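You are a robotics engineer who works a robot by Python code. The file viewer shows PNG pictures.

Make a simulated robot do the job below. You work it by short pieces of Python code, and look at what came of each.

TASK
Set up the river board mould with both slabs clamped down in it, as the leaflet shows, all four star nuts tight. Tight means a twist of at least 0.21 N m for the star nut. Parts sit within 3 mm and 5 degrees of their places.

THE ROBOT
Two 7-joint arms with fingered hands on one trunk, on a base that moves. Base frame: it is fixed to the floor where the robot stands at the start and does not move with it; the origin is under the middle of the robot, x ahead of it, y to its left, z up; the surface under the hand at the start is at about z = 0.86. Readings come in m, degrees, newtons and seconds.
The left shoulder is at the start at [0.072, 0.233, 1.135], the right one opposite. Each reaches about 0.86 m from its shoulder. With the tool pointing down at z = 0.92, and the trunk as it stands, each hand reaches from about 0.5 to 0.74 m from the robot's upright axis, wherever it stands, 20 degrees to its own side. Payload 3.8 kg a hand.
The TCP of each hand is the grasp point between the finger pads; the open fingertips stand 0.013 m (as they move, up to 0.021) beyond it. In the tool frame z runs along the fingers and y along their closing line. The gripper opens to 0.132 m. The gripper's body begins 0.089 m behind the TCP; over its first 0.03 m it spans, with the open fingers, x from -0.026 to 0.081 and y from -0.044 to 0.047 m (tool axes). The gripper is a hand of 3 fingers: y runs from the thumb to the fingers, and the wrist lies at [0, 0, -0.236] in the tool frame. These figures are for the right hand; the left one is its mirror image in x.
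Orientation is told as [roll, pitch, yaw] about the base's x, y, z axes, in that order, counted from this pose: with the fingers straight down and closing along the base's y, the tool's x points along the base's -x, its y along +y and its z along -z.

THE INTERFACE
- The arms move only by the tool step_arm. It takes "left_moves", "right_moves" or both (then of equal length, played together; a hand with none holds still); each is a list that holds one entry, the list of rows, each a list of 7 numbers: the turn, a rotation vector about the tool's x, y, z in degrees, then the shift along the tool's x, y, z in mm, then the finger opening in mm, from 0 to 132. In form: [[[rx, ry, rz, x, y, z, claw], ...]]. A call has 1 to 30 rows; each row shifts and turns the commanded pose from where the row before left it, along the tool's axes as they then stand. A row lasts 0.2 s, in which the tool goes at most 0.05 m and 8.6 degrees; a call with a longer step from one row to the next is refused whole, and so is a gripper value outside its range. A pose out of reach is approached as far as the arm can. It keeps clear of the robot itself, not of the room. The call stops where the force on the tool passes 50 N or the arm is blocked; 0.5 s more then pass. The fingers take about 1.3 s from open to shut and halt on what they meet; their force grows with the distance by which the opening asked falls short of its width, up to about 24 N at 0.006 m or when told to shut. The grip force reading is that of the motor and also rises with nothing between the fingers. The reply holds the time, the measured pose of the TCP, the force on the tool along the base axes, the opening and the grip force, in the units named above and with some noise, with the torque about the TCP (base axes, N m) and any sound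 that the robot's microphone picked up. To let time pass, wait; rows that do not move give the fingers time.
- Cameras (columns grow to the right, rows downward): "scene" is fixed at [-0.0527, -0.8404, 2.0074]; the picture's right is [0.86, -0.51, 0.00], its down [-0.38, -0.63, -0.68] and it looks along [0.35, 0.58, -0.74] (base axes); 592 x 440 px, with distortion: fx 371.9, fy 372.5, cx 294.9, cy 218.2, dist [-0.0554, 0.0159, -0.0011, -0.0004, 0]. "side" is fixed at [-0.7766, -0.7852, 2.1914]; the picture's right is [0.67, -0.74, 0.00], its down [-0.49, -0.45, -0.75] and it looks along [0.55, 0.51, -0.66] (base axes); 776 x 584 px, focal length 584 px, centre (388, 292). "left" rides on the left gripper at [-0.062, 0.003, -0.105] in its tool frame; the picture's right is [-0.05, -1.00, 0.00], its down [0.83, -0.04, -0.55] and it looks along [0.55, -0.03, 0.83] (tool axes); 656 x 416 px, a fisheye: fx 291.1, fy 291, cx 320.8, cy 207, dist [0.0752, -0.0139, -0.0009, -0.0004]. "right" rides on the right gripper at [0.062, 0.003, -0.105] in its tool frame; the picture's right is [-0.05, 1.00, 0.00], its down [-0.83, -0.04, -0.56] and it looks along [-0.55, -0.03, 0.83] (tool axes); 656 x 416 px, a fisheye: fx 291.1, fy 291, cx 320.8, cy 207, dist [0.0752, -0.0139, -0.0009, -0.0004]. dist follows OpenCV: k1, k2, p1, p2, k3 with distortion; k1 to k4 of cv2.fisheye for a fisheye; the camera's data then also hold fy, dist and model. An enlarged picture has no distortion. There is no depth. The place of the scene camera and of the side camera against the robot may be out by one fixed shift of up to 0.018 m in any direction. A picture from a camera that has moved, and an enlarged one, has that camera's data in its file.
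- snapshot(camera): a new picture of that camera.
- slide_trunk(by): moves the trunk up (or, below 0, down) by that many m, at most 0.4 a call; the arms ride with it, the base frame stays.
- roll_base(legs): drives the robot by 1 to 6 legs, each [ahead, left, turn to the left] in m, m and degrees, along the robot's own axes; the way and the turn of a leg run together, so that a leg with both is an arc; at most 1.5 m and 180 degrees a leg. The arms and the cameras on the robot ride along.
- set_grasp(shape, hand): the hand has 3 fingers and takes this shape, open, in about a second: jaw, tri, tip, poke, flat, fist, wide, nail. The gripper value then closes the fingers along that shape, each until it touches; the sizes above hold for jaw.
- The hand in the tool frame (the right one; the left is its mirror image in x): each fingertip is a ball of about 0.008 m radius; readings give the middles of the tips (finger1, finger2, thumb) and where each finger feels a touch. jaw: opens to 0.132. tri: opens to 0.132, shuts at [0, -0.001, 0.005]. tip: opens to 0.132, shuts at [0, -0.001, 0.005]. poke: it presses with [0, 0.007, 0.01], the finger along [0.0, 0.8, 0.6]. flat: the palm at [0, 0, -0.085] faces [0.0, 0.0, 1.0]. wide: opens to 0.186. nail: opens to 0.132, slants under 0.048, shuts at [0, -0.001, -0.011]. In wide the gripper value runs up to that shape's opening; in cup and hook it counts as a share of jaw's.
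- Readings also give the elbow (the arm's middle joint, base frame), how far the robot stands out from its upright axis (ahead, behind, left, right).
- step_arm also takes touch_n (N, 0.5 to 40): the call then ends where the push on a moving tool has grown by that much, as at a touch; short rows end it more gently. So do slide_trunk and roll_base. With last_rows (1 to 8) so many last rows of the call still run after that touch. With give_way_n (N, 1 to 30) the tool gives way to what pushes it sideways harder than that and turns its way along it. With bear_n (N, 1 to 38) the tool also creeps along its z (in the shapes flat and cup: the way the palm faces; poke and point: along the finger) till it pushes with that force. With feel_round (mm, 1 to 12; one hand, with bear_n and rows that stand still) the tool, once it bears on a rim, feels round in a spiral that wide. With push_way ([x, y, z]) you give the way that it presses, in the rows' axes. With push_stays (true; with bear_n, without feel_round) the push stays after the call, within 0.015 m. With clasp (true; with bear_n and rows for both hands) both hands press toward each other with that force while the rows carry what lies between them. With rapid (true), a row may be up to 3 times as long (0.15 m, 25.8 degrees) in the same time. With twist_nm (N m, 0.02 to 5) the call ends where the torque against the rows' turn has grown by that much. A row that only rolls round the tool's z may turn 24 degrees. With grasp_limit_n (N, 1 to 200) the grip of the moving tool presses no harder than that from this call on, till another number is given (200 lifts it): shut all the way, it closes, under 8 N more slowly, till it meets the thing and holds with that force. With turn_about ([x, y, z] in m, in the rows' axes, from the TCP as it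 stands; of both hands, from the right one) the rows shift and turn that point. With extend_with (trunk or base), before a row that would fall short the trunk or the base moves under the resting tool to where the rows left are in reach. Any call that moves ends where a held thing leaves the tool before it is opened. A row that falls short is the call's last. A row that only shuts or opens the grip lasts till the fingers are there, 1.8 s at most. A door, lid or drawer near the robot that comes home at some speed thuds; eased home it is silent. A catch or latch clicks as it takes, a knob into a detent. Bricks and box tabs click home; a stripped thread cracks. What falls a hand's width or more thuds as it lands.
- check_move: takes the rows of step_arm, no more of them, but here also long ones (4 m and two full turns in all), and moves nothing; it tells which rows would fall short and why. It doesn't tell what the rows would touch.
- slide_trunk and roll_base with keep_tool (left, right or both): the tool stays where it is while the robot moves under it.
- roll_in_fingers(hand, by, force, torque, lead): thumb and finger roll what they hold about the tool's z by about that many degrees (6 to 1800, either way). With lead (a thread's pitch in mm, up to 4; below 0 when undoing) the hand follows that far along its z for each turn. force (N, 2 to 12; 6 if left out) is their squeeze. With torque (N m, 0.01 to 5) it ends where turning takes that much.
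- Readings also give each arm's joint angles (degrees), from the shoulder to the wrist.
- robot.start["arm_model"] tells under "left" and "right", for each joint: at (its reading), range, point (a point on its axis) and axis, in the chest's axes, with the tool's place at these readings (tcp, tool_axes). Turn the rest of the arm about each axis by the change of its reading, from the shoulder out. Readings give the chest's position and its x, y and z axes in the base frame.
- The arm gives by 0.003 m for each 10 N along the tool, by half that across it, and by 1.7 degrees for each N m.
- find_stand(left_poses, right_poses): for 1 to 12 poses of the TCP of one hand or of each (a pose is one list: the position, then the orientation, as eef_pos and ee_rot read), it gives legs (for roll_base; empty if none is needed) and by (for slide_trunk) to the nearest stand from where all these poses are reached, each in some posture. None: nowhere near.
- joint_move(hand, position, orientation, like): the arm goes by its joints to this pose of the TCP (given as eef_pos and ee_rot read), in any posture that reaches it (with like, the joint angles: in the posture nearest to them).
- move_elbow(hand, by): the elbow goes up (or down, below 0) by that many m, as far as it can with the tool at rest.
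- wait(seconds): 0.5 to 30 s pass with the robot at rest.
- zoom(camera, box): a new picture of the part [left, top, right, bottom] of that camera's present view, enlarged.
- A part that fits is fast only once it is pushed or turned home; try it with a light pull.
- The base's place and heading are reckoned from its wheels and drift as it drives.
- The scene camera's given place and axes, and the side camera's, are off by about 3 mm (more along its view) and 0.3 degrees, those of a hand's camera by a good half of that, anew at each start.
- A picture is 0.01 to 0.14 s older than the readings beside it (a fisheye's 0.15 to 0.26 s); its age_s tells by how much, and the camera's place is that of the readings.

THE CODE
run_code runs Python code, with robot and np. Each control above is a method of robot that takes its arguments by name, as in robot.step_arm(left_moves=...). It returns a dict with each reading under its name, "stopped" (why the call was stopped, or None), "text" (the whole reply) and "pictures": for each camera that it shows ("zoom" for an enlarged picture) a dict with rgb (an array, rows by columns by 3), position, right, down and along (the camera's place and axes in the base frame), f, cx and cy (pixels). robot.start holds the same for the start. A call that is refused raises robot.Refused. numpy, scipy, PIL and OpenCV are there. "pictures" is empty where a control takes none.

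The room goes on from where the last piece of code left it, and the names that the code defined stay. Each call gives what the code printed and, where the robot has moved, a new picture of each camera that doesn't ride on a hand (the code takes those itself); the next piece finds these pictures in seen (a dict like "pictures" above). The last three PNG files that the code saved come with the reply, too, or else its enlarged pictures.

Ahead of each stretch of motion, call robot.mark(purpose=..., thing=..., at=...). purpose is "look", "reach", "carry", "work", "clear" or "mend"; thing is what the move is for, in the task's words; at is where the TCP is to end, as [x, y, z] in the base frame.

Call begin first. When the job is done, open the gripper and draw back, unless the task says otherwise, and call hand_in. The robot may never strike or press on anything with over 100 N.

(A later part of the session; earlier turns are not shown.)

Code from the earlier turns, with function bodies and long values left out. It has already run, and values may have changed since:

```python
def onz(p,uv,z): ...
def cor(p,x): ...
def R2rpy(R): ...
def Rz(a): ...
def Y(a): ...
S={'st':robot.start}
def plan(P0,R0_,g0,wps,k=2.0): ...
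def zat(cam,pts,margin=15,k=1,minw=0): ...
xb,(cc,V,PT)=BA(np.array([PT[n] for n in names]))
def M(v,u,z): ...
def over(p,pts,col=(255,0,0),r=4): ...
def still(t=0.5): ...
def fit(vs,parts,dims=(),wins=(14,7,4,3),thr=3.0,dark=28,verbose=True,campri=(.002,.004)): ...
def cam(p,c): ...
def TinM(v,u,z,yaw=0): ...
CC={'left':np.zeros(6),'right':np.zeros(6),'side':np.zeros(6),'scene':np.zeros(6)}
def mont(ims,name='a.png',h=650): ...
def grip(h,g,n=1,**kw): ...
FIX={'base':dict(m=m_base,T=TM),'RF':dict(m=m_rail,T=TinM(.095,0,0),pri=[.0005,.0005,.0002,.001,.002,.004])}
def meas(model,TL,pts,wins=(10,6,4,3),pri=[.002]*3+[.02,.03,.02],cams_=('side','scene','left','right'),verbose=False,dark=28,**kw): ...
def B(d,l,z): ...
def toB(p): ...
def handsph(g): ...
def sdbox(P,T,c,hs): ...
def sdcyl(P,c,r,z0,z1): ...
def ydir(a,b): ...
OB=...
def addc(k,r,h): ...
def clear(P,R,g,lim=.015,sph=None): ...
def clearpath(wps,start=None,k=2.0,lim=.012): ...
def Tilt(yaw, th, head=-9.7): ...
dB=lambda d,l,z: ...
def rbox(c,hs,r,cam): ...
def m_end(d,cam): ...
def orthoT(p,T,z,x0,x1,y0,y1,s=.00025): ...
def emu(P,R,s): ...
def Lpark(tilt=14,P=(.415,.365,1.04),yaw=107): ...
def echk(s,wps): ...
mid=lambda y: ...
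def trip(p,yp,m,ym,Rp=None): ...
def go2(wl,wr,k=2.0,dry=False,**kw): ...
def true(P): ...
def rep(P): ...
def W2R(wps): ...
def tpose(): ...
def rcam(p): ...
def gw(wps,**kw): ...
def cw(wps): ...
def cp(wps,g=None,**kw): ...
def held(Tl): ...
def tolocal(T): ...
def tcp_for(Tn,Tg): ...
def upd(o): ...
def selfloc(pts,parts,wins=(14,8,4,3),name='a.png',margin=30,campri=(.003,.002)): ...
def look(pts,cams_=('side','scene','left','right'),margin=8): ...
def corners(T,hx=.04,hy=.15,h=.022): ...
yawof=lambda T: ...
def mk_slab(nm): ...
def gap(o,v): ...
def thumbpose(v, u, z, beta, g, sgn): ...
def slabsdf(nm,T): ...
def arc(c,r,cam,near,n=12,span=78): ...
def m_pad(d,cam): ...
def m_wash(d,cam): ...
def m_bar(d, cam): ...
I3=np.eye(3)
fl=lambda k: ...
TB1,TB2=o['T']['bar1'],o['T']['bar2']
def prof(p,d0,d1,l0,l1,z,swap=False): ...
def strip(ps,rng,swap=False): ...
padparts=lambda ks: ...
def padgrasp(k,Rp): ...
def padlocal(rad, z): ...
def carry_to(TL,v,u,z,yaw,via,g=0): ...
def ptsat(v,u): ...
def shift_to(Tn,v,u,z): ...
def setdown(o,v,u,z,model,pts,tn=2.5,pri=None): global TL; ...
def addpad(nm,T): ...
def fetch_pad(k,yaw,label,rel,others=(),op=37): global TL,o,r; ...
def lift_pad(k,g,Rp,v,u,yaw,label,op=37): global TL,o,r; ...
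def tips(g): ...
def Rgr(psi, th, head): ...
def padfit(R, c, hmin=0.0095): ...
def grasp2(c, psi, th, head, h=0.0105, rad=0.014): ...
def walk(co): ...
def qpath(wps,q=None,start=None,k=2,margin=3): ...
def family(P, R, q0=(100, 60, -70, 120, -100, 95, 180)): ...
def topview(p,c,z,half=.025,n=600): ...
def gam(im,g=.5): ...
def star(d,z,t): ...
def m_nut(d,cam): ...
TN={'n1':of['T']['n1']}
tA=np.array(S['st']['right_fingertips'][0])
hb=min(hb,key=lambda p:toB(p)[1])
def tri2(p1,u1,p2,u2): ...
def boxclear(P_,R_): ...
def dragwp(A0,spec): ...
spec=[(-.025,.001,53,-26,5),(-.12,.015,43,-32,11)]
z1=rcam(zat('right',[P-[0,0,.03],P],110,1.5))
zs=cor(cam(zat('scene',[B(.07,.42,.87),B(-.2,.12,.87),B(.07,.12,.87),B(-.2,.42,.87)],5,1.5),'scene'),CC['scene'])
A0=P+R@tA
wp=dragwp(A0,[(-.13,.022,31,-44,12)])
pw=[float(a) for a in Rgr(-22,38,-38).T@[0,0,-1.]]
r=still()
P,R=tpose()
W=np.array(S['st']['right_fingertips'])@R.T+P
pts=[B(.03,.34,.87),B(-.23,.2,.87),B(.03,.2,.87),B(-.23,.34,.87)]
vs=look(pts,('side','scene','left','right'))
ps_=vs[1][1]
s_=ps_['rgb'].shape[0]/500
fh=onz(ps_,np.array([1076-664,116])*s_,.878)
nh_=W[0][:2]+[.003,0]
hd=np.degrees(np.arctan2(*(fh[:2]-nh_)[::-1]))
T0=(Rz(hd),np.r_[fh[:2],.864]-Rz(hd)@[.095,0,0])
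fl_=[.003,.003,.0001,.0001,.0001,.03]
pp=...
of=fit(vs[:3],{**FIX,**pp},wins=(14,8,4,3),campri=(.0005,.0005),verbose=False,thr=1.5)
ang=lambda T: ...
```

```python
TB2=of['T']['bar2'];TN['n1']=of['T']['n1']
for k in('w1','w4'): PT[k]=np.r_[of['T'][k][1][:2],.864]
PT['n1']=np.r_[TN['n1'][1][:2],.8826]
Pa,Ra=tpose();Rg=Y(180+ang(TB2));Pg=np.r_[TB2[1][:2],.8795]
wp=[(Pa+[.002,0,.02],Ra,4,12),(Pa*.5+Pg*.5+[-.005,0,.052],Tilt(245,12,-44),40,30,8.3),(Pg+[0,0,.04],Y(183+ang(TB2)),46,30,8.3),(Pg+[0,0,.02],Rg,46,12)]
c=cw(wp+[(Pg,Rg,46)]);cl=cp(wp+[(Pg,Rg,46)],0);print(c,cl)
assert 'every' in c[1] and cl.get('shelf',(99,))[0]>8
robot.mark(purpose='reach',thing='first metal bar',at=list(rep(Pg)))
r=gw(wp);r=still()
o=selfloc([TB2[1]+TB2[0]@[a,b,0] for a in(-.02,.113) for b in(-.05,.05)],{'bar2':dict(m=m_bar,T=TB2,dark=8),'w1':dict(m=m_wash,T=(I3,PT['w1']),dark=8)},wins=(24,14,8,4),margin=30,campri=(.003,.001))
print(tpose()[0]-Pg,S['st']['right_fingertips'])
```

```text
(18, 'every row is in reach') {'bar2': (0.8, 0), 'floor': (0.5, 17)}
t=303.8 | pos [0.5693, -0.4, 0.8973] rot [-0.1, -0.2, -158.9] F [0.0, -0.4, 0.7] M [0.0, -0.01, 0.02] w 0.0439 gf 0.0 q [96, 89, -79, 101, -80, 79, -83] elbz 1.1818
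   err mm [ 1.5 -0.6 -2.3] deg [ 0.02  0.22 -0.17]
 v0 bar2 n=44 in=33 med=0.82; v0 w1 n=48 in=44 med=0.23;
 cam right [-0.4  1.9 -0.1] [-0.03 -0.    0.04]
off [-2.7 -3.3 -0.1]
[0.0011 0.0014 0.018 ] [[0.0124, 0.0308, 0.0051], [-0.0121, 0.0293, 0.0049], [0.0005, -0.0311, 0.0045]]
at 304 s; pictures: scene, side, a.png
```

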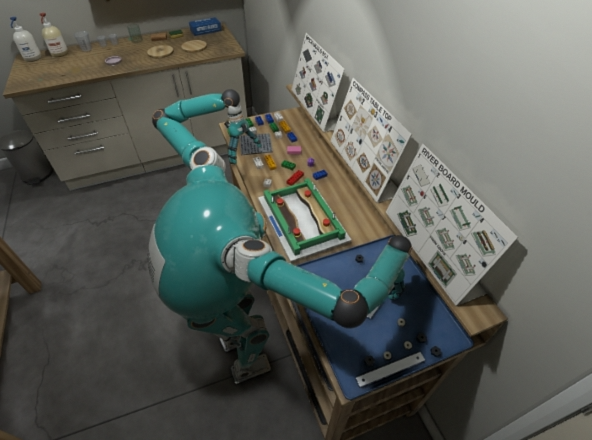

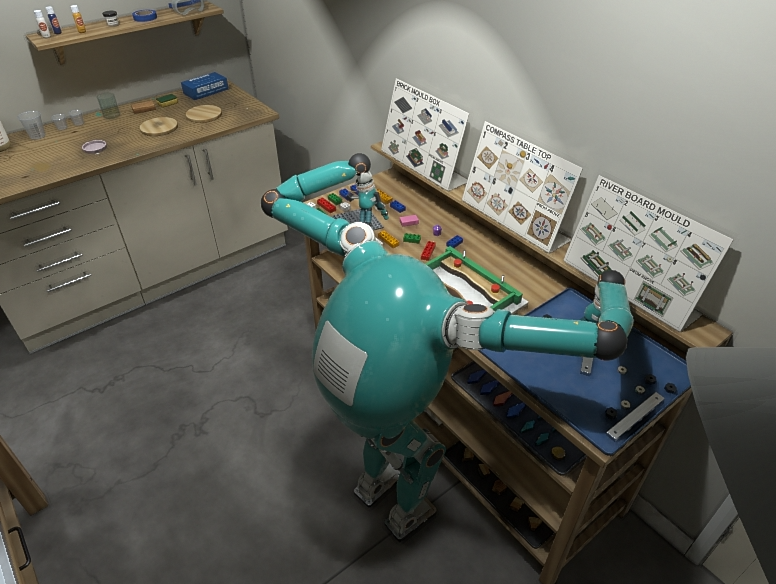

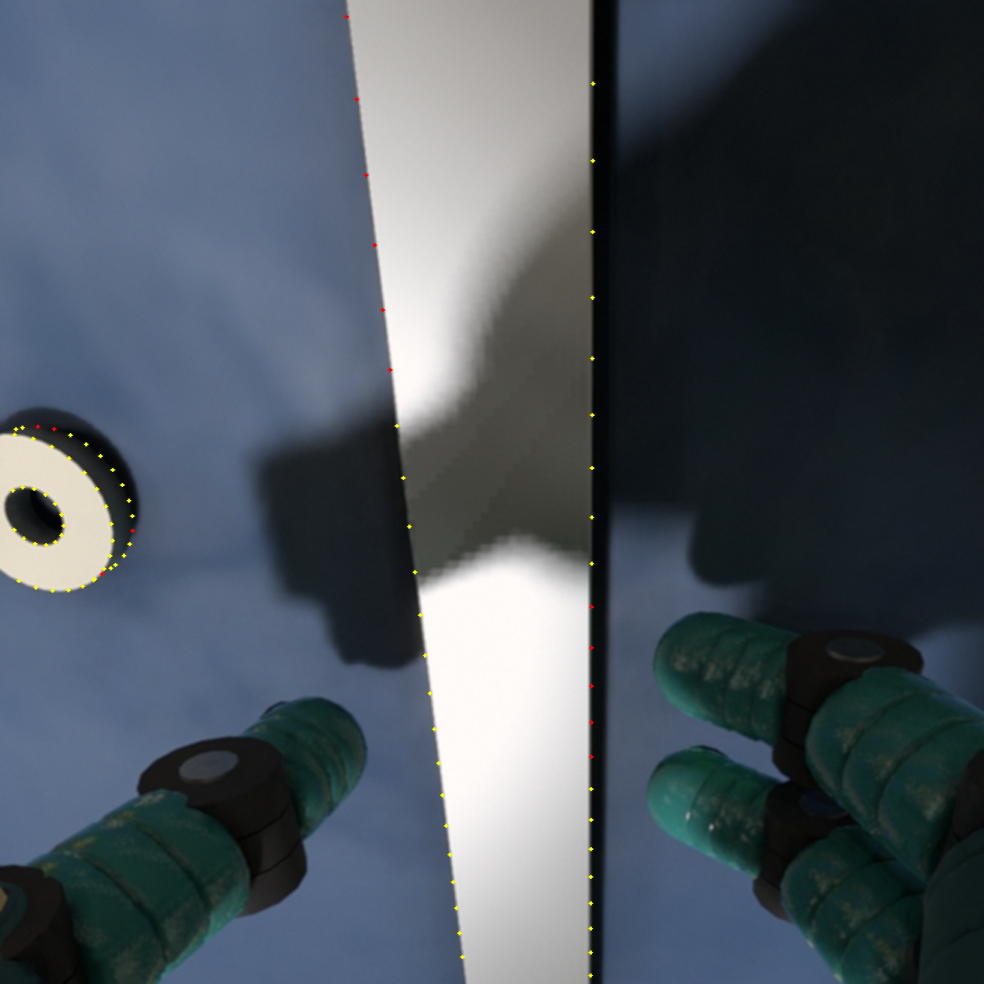

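```python
r=gw([(Pg,Rg,44,5)],k=1,touch_n=3)
r=grip('right',0,grasp_limit_n=20)
P,R=tpose();print(P-Pg,S['st']['right_fingertips'])
assert .02<r['right_grip_width']<.031
ft=np.array(S['st']['right_fingertips']);yc=((ft[0,1]+ft[1,1])/2+ft[2,1])/2
TL=tolocal(TB2);print(TL[1],yc);TL=(TL[0],np.r_[TL[1][0],yc,TL[1][2]]);del OB['bar2']
def tcpT(TL,Tg): Rq=Tg[0]@TL[0].T;return Tg[1]-Rq@TL[1],Rq
Ph,Rh=tcpT(TL,TinM(0,.09,.075+.009,0));print(Ph,R2rpy(Rh))
wp=[(P+[-.004,0,.025],R,0,12),(P+[-.04,.05,.095],Rz(-8)@R,0,30),([.505,-.15,1.005],Rh,0,36),(Ph+[0,-.03,.022],Rh,0,36),(Ph,Rh,0,12)]
print(cw(wp),cp([(w[0],w[1],26)+w[3:] for w in wp],26))
bp=np.array([[a,b,c_z] for a in np.linspace(-.113,.113,21) for b in(-.014,.014) for c_z in(0,.014)])
def partclear(pts,TL,wp):
    P,R=tpose();out={}
    for i,(p,r_,_) in enumerate(plan(P,R,0,wp)):
        W=(pts@TL[0].T+TL[1])@r_.T+p
        for k,f_ in OB.items():
            d_=round(float(f_(W).min())*1000,1)
            if d_<min(15,out.get(k,(99,))[0]): out[k]=(d_,i)
    return out
pc=partclear(bp,TL,wp);print(pc);assert all(v[0]>4 for k,v in pc.items() if k!='floor')
robot.mark(purpose='carry',thing='first metal bar',at=list(rep(Ph-[0,0,.043])))
r=gw(wp);r=still()
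ptsB=lambda u:[M(a,u+b,z) for a in(-.125,.125) for b in(-.04,.04) for z in(.90,.985)]
o=meas(m_bar,TL,ptsB(.09),wins=(20,10,6,4,3),pri=[.002]*3+[.03,.03,.02],dark=15);mont(o['ov'],h=550)
```

```text
t=305.8 | pos [0.5679, -0.4012, 0.88] rot [0.2, 0.3, -158.7] F [0.7, 0.0, 0.7] M [-0.01, 0.01, 0.01] w 0.0439 gf 0.0 q [97, 90, -83, 102, -81, 76, -82] elbz 1.1854
   err mm [-0.2  0.   0.4] deg [-0.08 -0.35  0.03]
t=307.3 | pos [0.5658, -0.4018, 0.8792] rot [0.1, 0.3, -158.7] F [1.0, 0.1, -0.1] M [0.0, 0.03, -0.02] w 0.0234 gf 20.2 q [97, 89, -83, 102, -81, 76, -82] elbz 1.1854
   > right_touch: [[0.0124, 0.0151, 0.0045], [-0.0116, 0.0146, 0.0053], [-0.0006, -0.0128, 0.0038]]
[-0.0023 -0.0006 -0.0004] [[0.012, 0.0189, 0.0047], [-0.0121, 0.02, 0.0043], [0.0, -0.019, 0.0045]]
[0.0023 0.0003 0.0152] 0.00022500000000000124
[0.5154 0.1369 0.9791] [  0.1      0.3017 172.2764]
(24, 'every row is in reach') {'floor': (0.9, 0)}
{'floor': (0.9, 0), 'studs': (12.9, 22)}
t=312.6 | pos [0.5199, 0.1419, 0.9811] rot [0.2, 0.1, 172.7] F [0.1, -0.2, -1.8] M [0.0, -0.03, -0.05] w 0.0233 gf 19.6 q [128, 16, -79, 82, -73, 86, 4] elbz 1.2269
   > right_touch: [[0.0111, 0.0155, 0.0056], [-0.012, 0.0147, 0.0046], [0.0006, -0.0136, 0.0042]]
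   err mm [3.8 1.6 1.8] deg [-0.07  0.21  0.05]
part in mould (array([ 2.24, 91.63, 85.25]), array([ 0.32,  0.05, -0.08]))
at 313 s; pictures: scene, side, t.png, a.png
```

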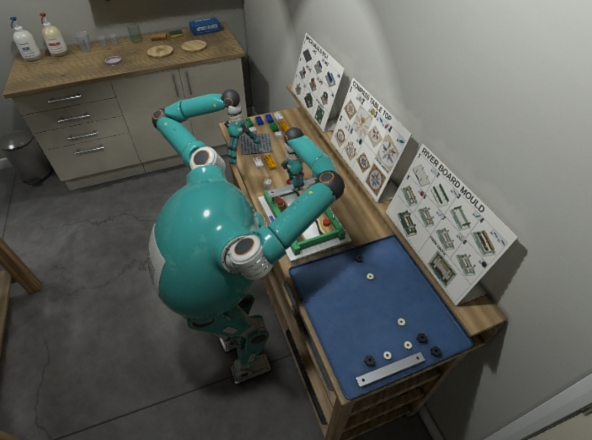

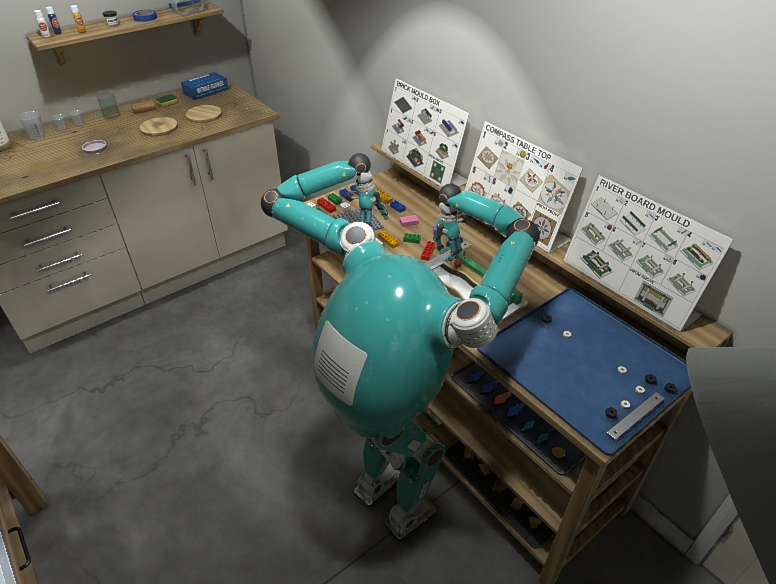

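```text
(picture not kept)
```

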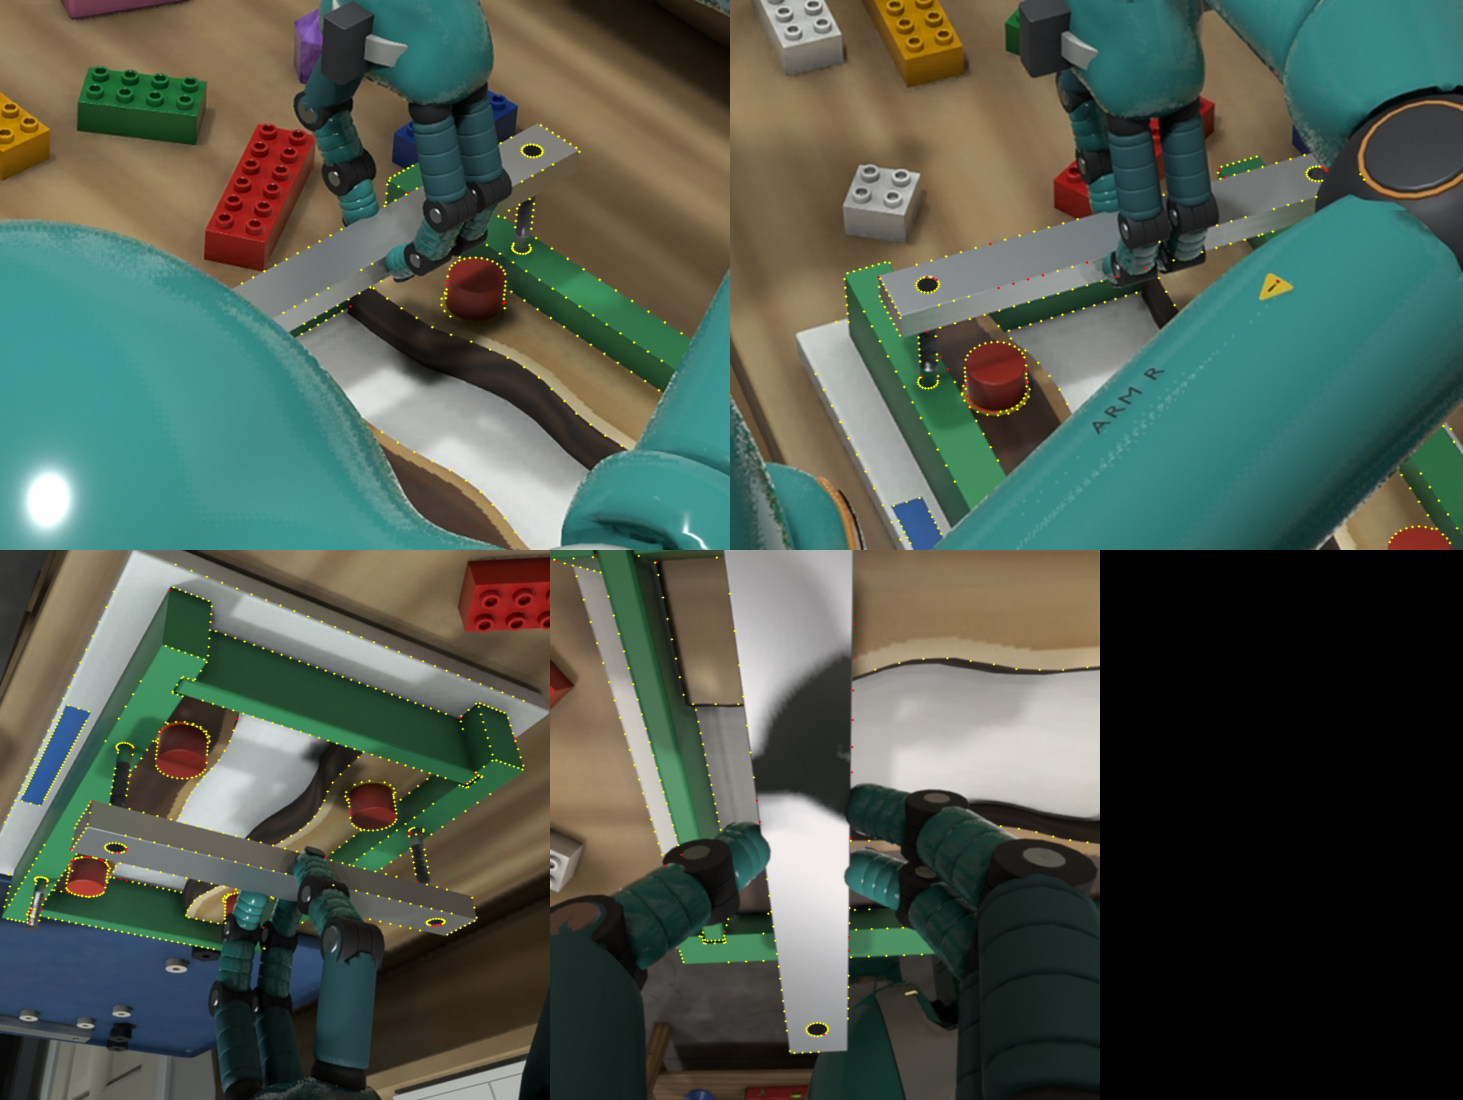

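```python
bpri=[.002]*3+[.02,.02,.02]
TL=tolocal(o['T']['X']);Pn,Rn=tcpT(TL,TinM(0,.09,.0785,0))
r=gw([(Pn,Rn,0,3)],k=1,touch_n=4);r=still()
o=meas(m_bar,TL,ptsB(.09),pri=bpri,dark=15)
```

```text
t=314.2 | pos [0.5169, 0.1402, 0.972] rot [0.2, 0.1, 172.7] F [-0.5, 0.2, -2.3] M [0.0, 0.01, -0.01] w 0.0233 gf 19.9 q [128, 16, -79, 83, -73, 85, 5] elbz 1.2233
   > right_touch: [[0.0122, 0.015, 0.0053], [-0.0123, 0.0147, 0.0043], [0.0001, -0.0129, 0.004]]
   err mm [-0.6 -0.6 -2.5] deg [ 0.33  0.01 -0.08]
part in mould (array([-0.46, 89.68, 78.36]), array([ 0.32,  0.06, -0.04]))
at 315 s; pictures: scene, side, t.png
```

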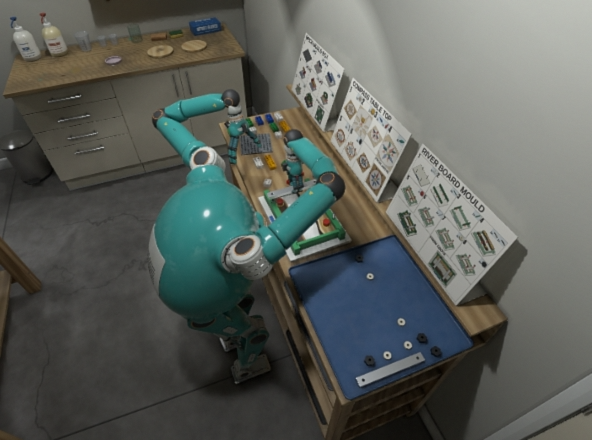

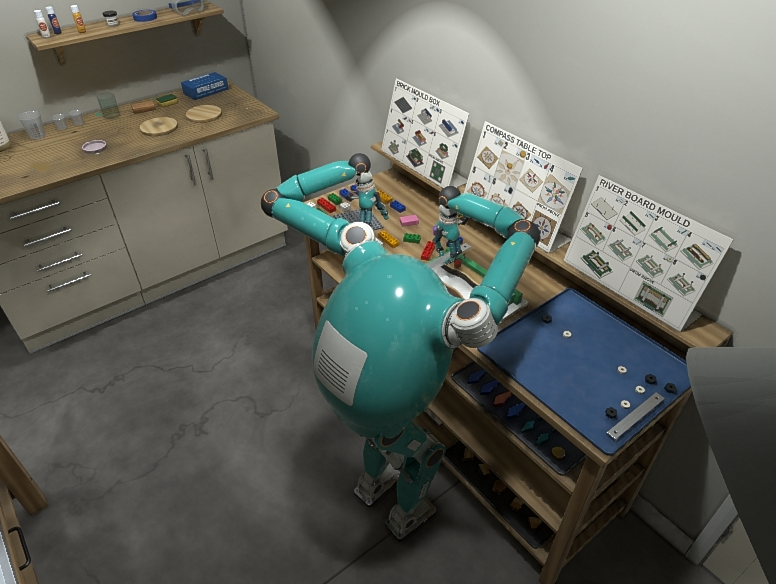

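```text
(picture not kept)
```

```python
TL=tolocal(o['T']['X']);P1,R1=shift_to(o['T']['X'],0,.09,.070);P2,_=shift_to(o['T']['X'],0,.09,.038)
r=gw([(P1,R1,0,3),(P2,R1,0,5)],k=1,touch_n=5);r=still()
o=meas(m_bar,TL,ptsB(.09),pri=bpri,dark=15);mont(o['ov'][1:3],h=550)
```

```text
t=317.2 | pos [0.5167, 0.1391, 0.9464] rot [0.2, 0.1, 172.6] F [-0.3, -0.1, -3.5] M [0.02, -0.03, 0.0] w 0.023 gf 20.0 q [126, 16, -81, 84, -75, 83, 5] elbz 1.2105
   > right_touch: [[0.0119, 0.0146, 0.0041], [-0.0122, 0.015, 0.0043], [0.0001, -0.0136, 0.0042]]
   > stopped in row 10 (right hand): the force on the tool changed by as much as was asked; the commanded pose now lies on the row's line, as far along as the tool got
part in mould (array([ 0.26, 89.43, 51.67]), array([-0.19, -0.39,  0.08]))
at 318 s; pictures: scene, side, t.png, a.png
```

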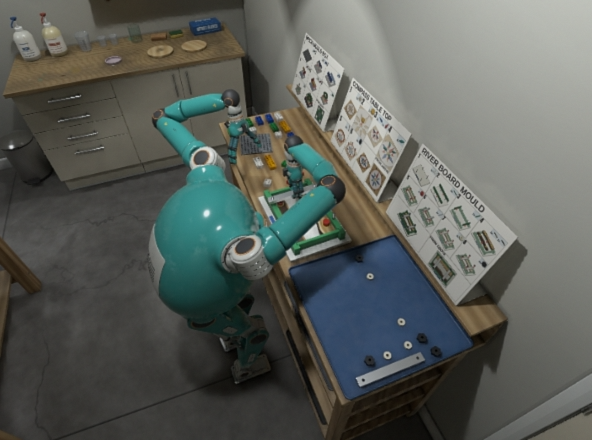

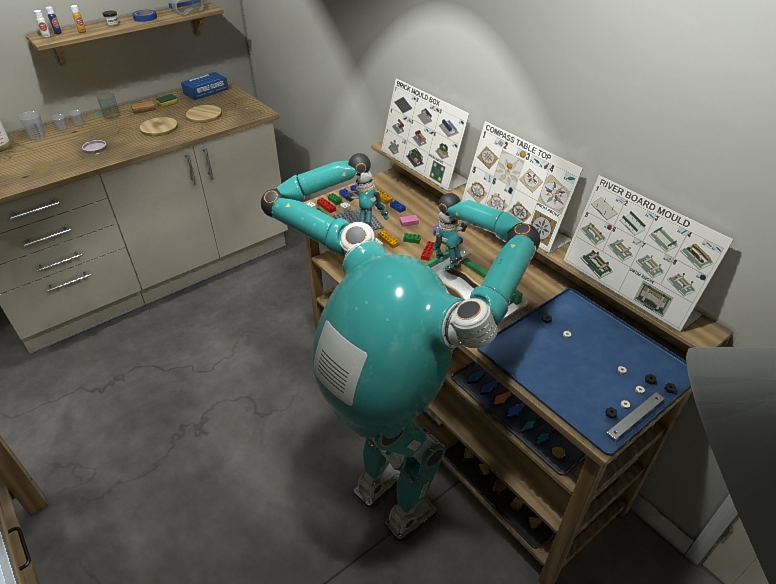

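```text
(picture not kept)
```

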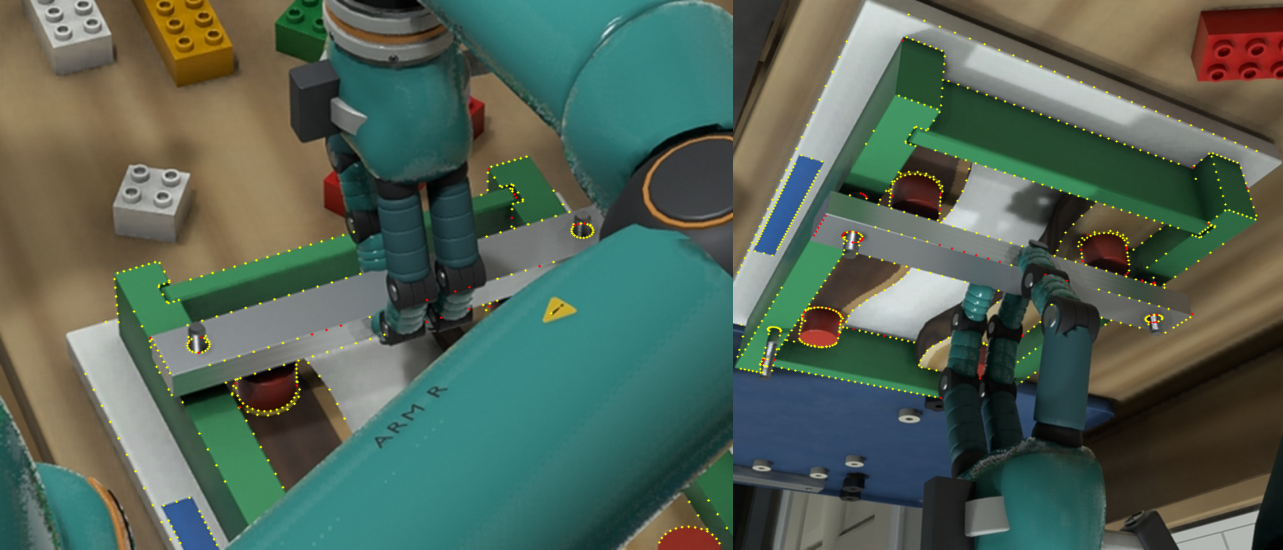

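```python
TL=tolocal(o['T']['X']);P1,R1=shift_to(o['T']['X'],0,.0903,.0515);P2,_=shift_to(o['T']['X'],0,.0902,.038)
r=gw([(P1,R1,0,1),(P2,R1,0,3)],k=1,touch_n=7);r=still()
o=meas(m_bar,TL,ptsB(.09),pri=bpri,dark=15);mont(o['ov'][1:3],h=550)
```

```text
t=319.8 | pos [0.5176, 0.1404, 0.9366] rot [0.2, 0.1, 172.7] F [0.2, 0.2, -1.8] M [0.02, 0.02, 0.01] w 0.0231 gf 20.4 q [125, 15, -82, 84, -76, 82, 5] elbz 1.2029
   > right_touch: [[0.0119, 0.0138, 0.0043], [-0.0121, 0.0148, 0.0045], [0.001, -0.0144, 0.0043]]
   > stopped in row 7 (right hand): the force on the tool changed by as much as was asked; the commanded pose now lies on the row's line, as far along as the tool got
part in mould (array([ 0.05, 89.86, 41.35]), array([-0.32, -0.01,  0.05]))
at 320 s; pictures: scene, side, t.png, a.png
```

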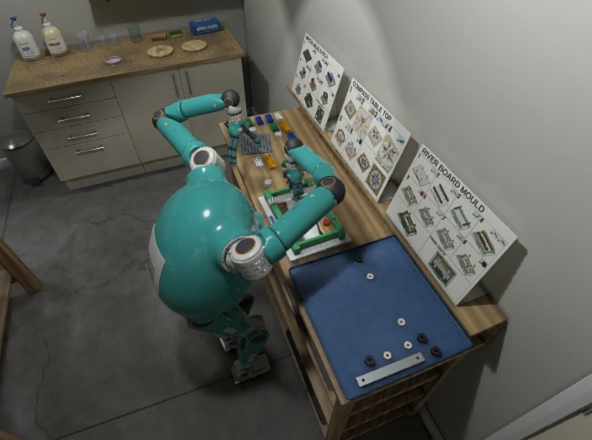

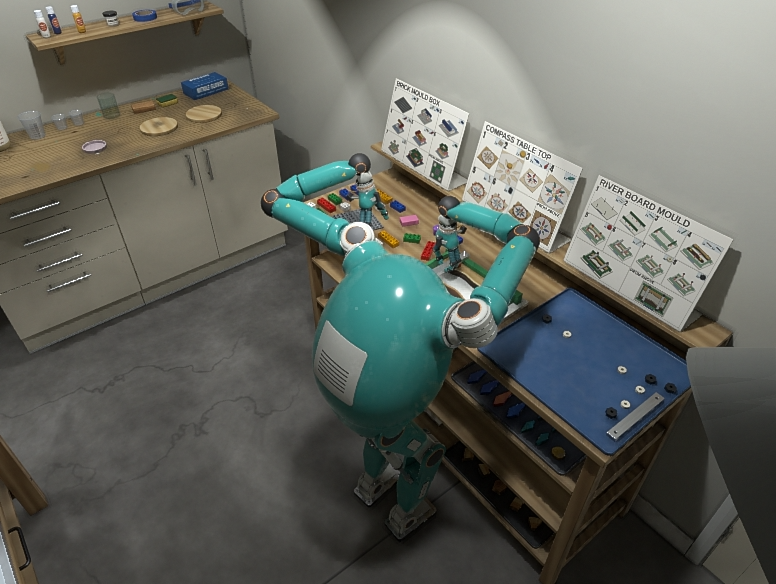

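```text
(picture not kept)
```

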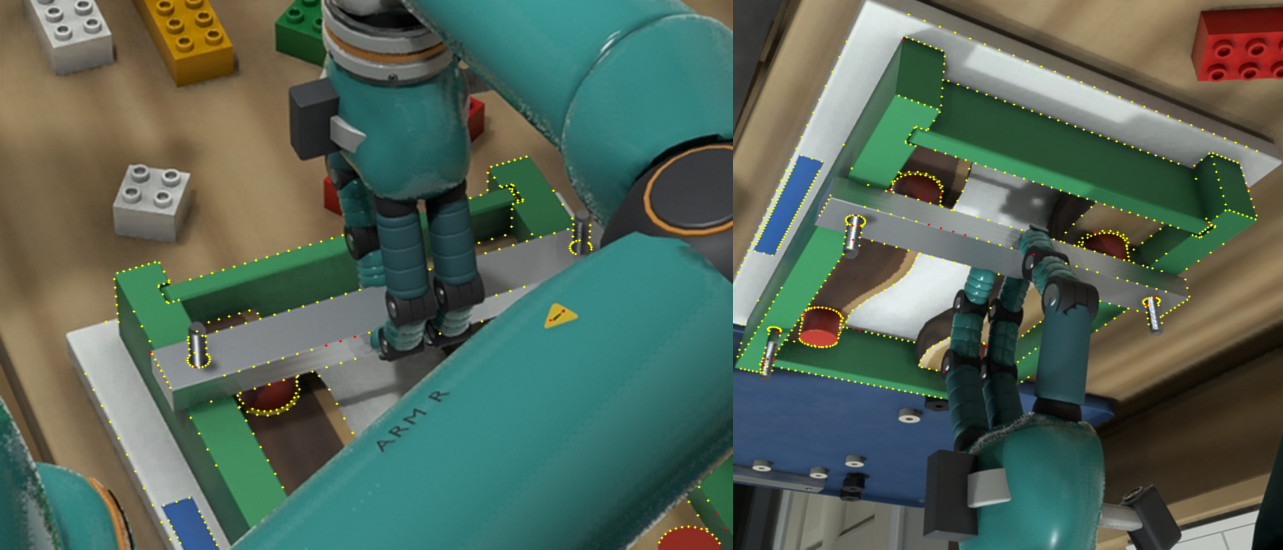

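```python
def addbar(nm,T):
    FIX[nm]=dict(m=m_bar,T=T,pri=[.0005,.0005,.0003,.001,.001,.002],dark=15);OB[nm]=lambda P,T=T:sdbox(P,T,[0,0,.007],[.113,.014,.007])
addbar('BL',o['T']['X'])
Pa,Ra=tpose();Rg=Y(180+ang(TB1));print(toB(TB1[1]),ang(TB1))
Pk=TB1[1]+TB1[0]@[-.014,-.0141-.0078+.028,0];Pk[2]=.864+.0185+.005
wp=[(Pa+[0,0,.03],Ra,42,16),(Pa+[-.01,-.05,.065],Ra,42,36),([.47,-.25,1.0],Rg,40,42),(Pk+[.012,.05,.075],Rg,40,40),(Pk+[0,0,.04],Rg,40,25),(Pk+[0,0,.016],Rg,40,12)]
c=cw(wp+[(Pk,Rg,40),(Pk+[0,0,.05],Rg,40)]);cl=cp(wp+[(Pk,Rg,40)],42);print(c,cl)
assert 'every' in c[1]
robot.mark(purpose='clear',thing='first metal bar',at=list(rep(wp[0][0])))
r=grip('right',42)
robot.mark(purpose='reach',thing='second metal bar',at=list(rep(Pk)))
r=gw(wp);r=still()
wparts=lambda ks:{k:dict(m=m_wash,T=(I3,np.r_[PT[k][:2],.864]),dark=8) for k in ks}
o=selfloc([TB1[1]+TB1[0]@[a,b,0] for a in(-.05,.06) for b in(-.05,.06)],{'bar1':dict(m=m_bar,T=TB1,dark=8),**wparts(['w2','w3'])},wins=(24,14,8,4),margin=10,campri=(.003,.001))
print(tpose()[0]-Pk,S['st']['right_fingertips'])
```

```text
[-0.2186  0.0356  0.8641] -10.436980273682854
(28, 'every row is in reach') {'BL': (6.8, 0), 'bar1': (1.0, 26), 'rim': (1.0, 26), 'floor': (8.5, 26), 'w3': (11.9, 26)}
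t=321.5 | pos [0.5176, 0.1404, 0.9365] rot [0.2, 0.1, 172.7] F [-0.6, -0.1, -0.4] M [-0.02, 0.01, -0.01] w 0.0422 gf 0.1 q [125, 15, -82, 84, -76, 82, 5] elbz 1.2029
t=327.3 | pos [0.4007, -0.6149, 0.9071] rot [0.4, 0.2, 169.6] F [-0.6, 0.1, -1.0] M [0.03, -0.03, 0.01] w 0.0407 gf 0.1 q [95, 120, -95, 96, -72, 71, -91] elbz 1.2288
   err mm [-2.4 -0.4  4.1] deg [-0.43 -0.13 -0.33]
 v0 bar1 n=37 in=22 med=1.42; v0 w3 n=64 in=61 med=0.23;
 cam right [-0.3  0.3 -0.9] [-0.02  0.02  0.06]
off [-2.1 -3.7 -0.3]
[-0.0028 -0.0002  0.0194] [[0.0122, 0.0281, 0.0052], [-0.0113, 0.0277, 0.0058], [-0.0003, -0.0293, 0.004]]
at 328 s; pictures: scene, side, a.png
```

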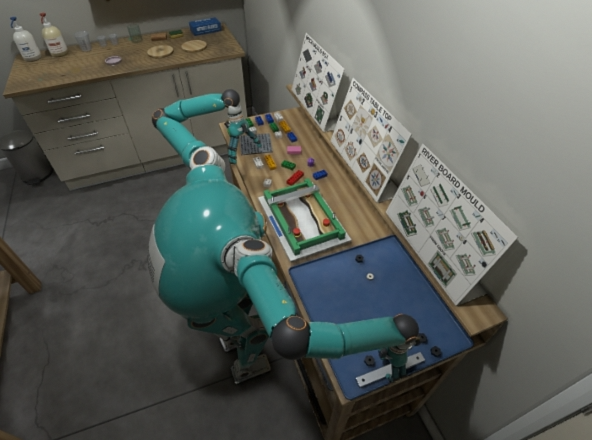

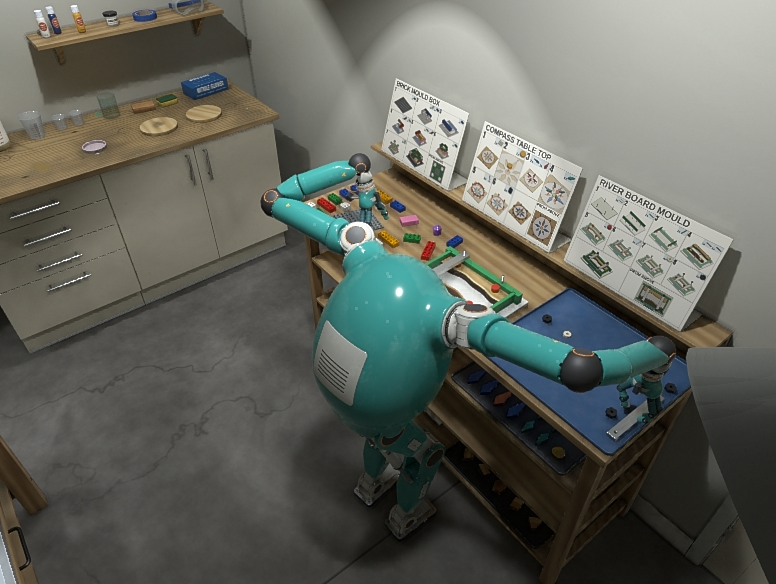

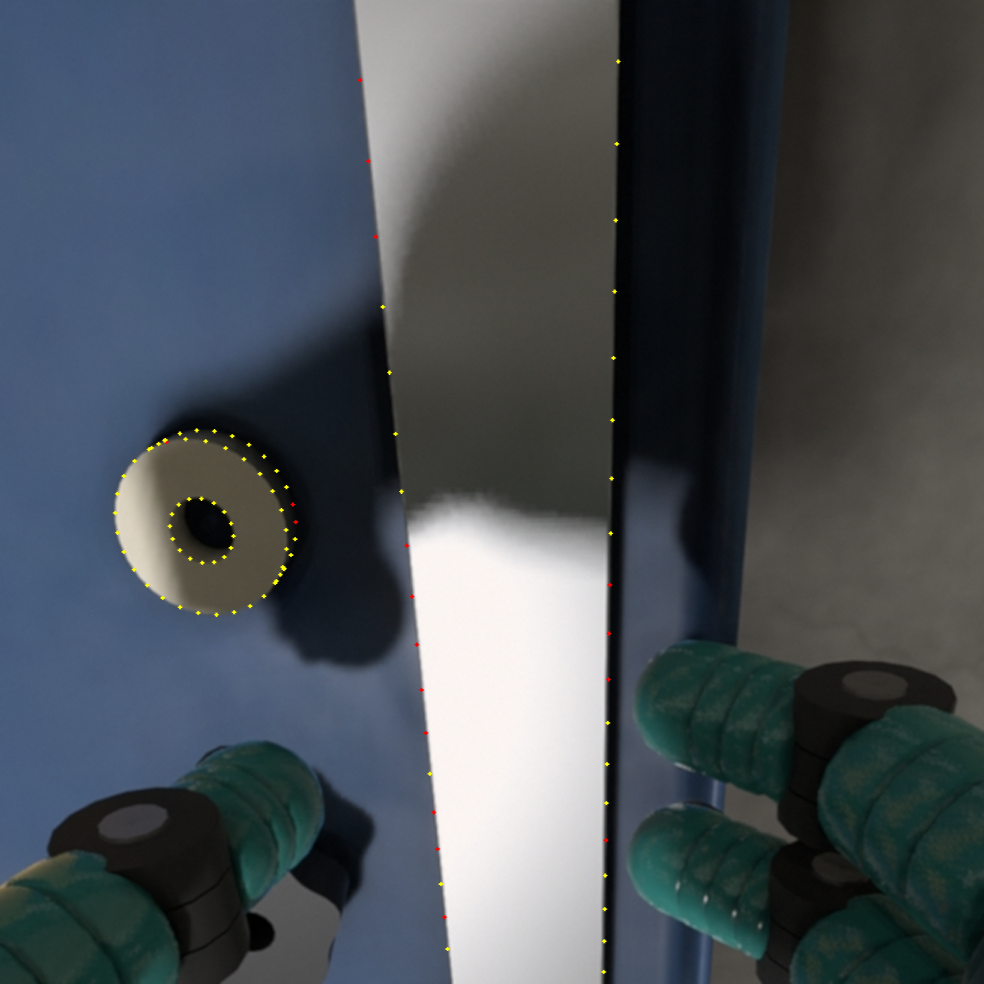

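```python
lv=TB1[0]@[0,1,0]
Pg=Pk+lv*.0045;Pg[2]=.8795
r=gw([(Pk+[0,0,.0015],Rg,40,5),(Pk+lv*.004-[0,0,.002],Rg,34,1.5),(Pg,Rg,34,2.2)],k=1,touch_n=6)
P,R=tpose();print(P-Pg)
if abs(P[2]-Pg[2])<.002:
    r=grip('right',0,grasp_limit_n=22)
r=still();P,R=tpose();print(P-Pg,S['st']['right_fingertips'])
vs=look([TB1[1]+TB1[0]@[a,b,0] for a in(-.13,.13) for b in(-.04,.06)],('scene','right'));mont([v[1]['rgb'] for v in vs],h=600)
```

```text
t=330.5 | pos [0.405, -0.6109, 0.8795] rot [-0.2, 0.0, 170.0] F [0.2, -0.8, 0.1] M [-0.02, 0.01, 0.01] w 0.033 gf 0.1 q [93, 118, -97, 96, -71, 66, -91] elbz 1.2271
   > right_touch: [-, [-0.0111, 0.0175, 0.005], -]
   err mm [ 0.8 -0.6 -0.3] deg [ 0.2  -0.03  0.07]
[ 0.0008 -0.0006 -0.0003]
t=331.5 | pos [0.405, -0.6109, 0.8791] rot [-0.1, 0.0, 169.9] F [0.2, -0.4, -0.1] M [-0.03, -0.05, -0.02] w 0.0233 gf 22.4 q [93, 118, -97, 96, -71, 66, -91] elbz 1.2271
   > right_touch: [[0.0118, 0.0155, 0.0053], [-0.0108, 0.0139, 0.0038], [0.0005, -0.0131, 0.0044]]
[ 0.0008 -0.0005 -0.0007] [[0.0118, 0.0201, 0.0051], [-0.0119, 0.0193, 0.005], [-0.0002, -0.0195, 0.0042]]
at 332 s; pictures: scene, side, a.png
```

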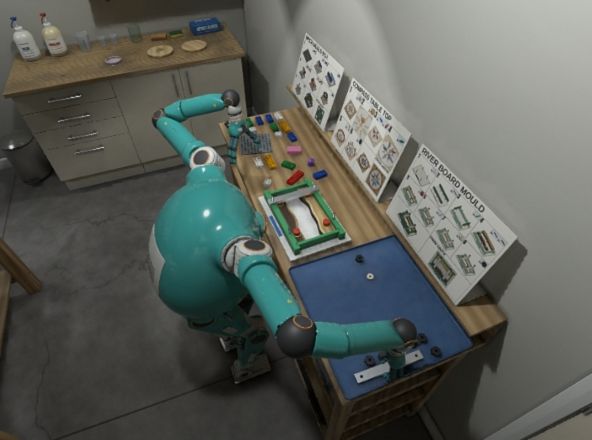

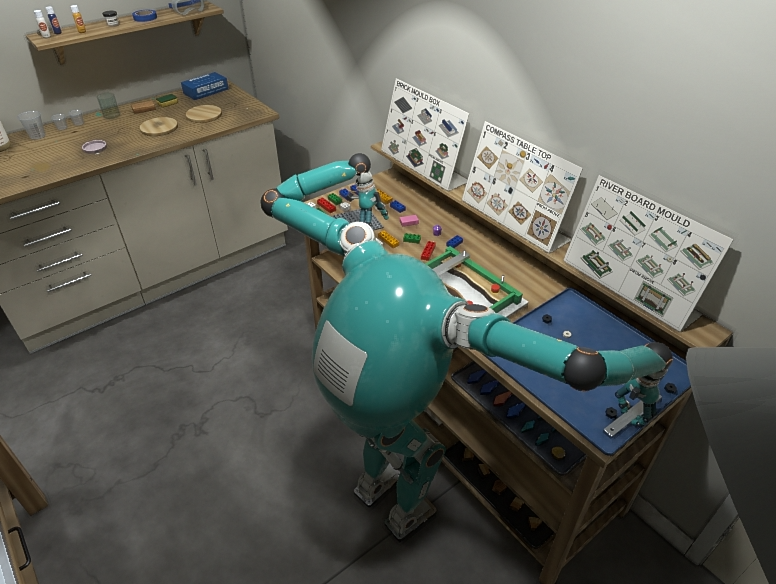

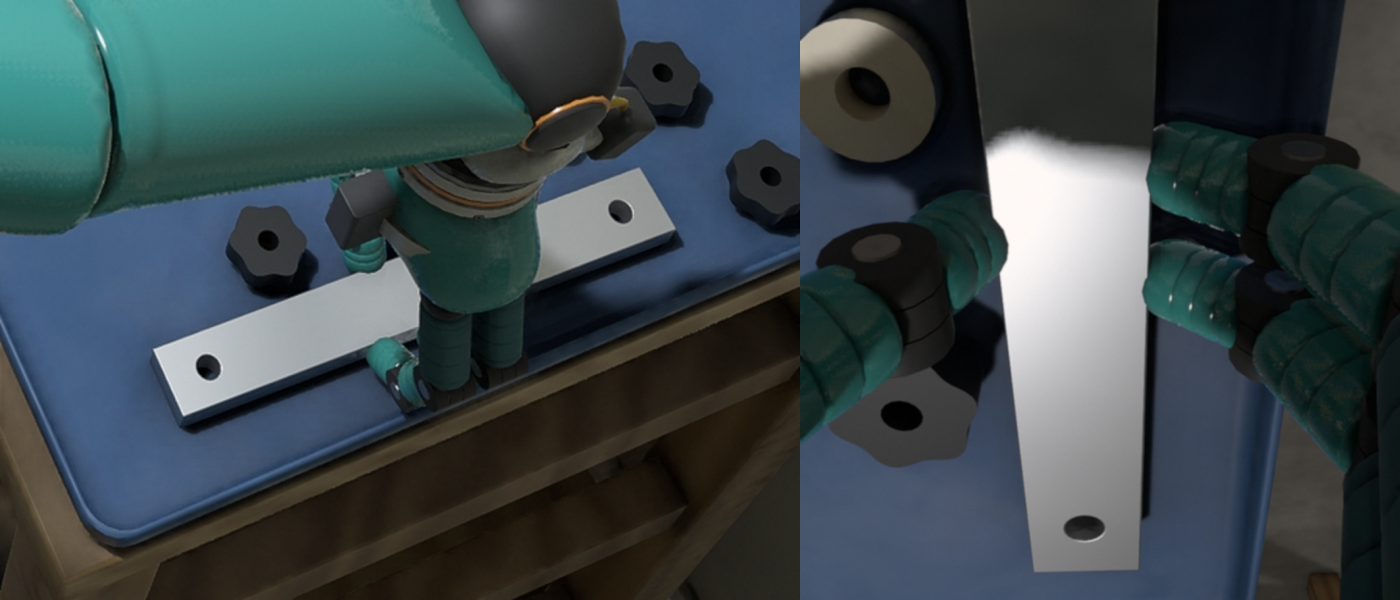

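```python
P,R=tpose();TLb=tolocal(TB1);TL=(R.T@Rz(R2rpy(R)[2]-180),np.r_[TLb[1][0],.0001,TLb[1][2]]);print(TL[1]);del OB['bar1']
Ph,Rh=tcpT(TL,TinM(0,-.09,.075+.010,0));print(Ph,R2rpy(Rh))
wp=[(P+[0,0,.03],R,0,12),(P+[.025,.07,.09],R,0,30),([.475,-.25,1.0],Rh,0,38),(Ph+[0,-.03,.02],Rh,0,34),(Ph,Rh,0,12)]
print(cw(wp),cp([(w[0],w[1],26)+w[3:] for w in wp],26))
pc=partclear(bp,TL,wp);print(pc);assert all(v[0]>3 for k,v in pc.items() if k!='floor')
robot.mark(purpose='carry',thing='second metal bar',at=list(rep(Ph-[0,0,.044])))
r=gw(wp);r=still()
o=meas(m_bar,TL,ptsB(-.09),wins=(24,12,6,4,3),pri=[.002]*3+[.03,.03,.02],dark=15);mont(o['ov'],h=550)
```

```text
[0.0131 0.0001 0.0147]
[ 0.4804 -0.0402  0.9797] [ -0.1      0.     172.2421]
(24, 'every row is in reach') {'floor': (0.6, 0), 'w3': (8.9, 0), 'rim': (4.7, 0)}
{'floor': (1.2, 0), 'n3': (6.1, 0), 'w2': (13.4, 0), 'w3': (7.3, 0), 'studs': (13.5, 22)}
t=337.3 | pos [0.4794, -0.0344, 0.979] rot [0.0, -0.3, 172.7] F [0.1, 0.2, -2.4] M [0.01, 0.03, 0.0] w 0.0229 gf 22.1 q [121, 48, -77, 118, -73, 84, 8] elbz 1.2329
   > right_touch: [[0.012, 0.0143, 0.0049], [-0.0114, 0.0134, 0.0048], [-0.0006, -0.0134, 0.0033]]
   err mm [-2.2  2.2 -1. ] deg [-0.06  0.31  0.09]
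part in mould (array([ -1.6 , -88.88,  84.18]), array([ 0.37,  3.2 , -0.42]))
at 338 s; pictures: scene, side, t.png, a.png
```

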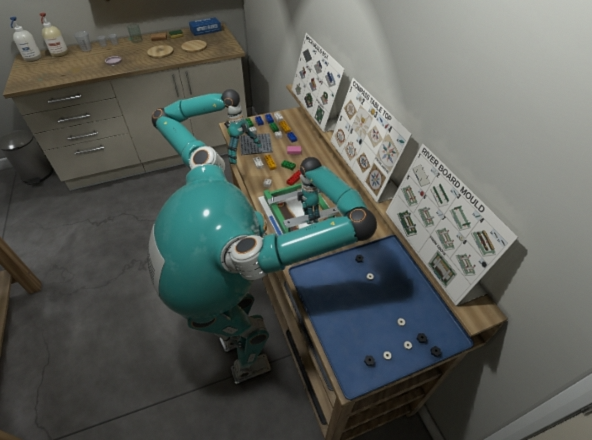

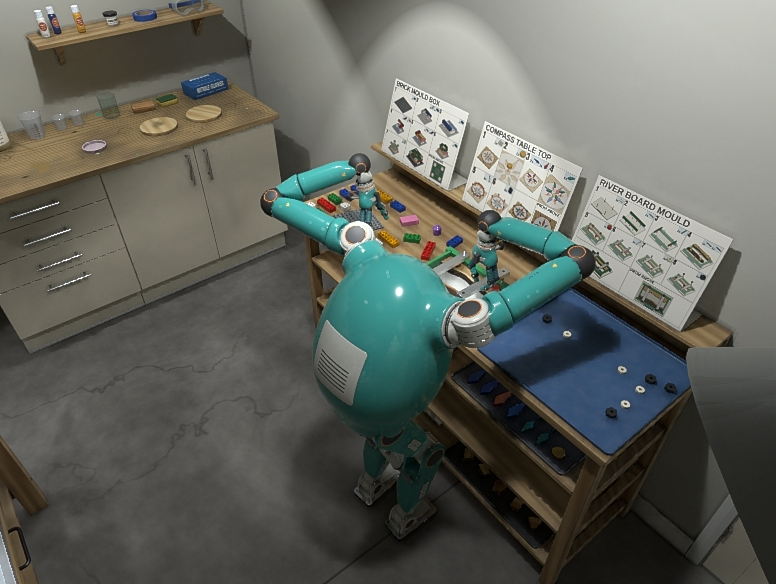

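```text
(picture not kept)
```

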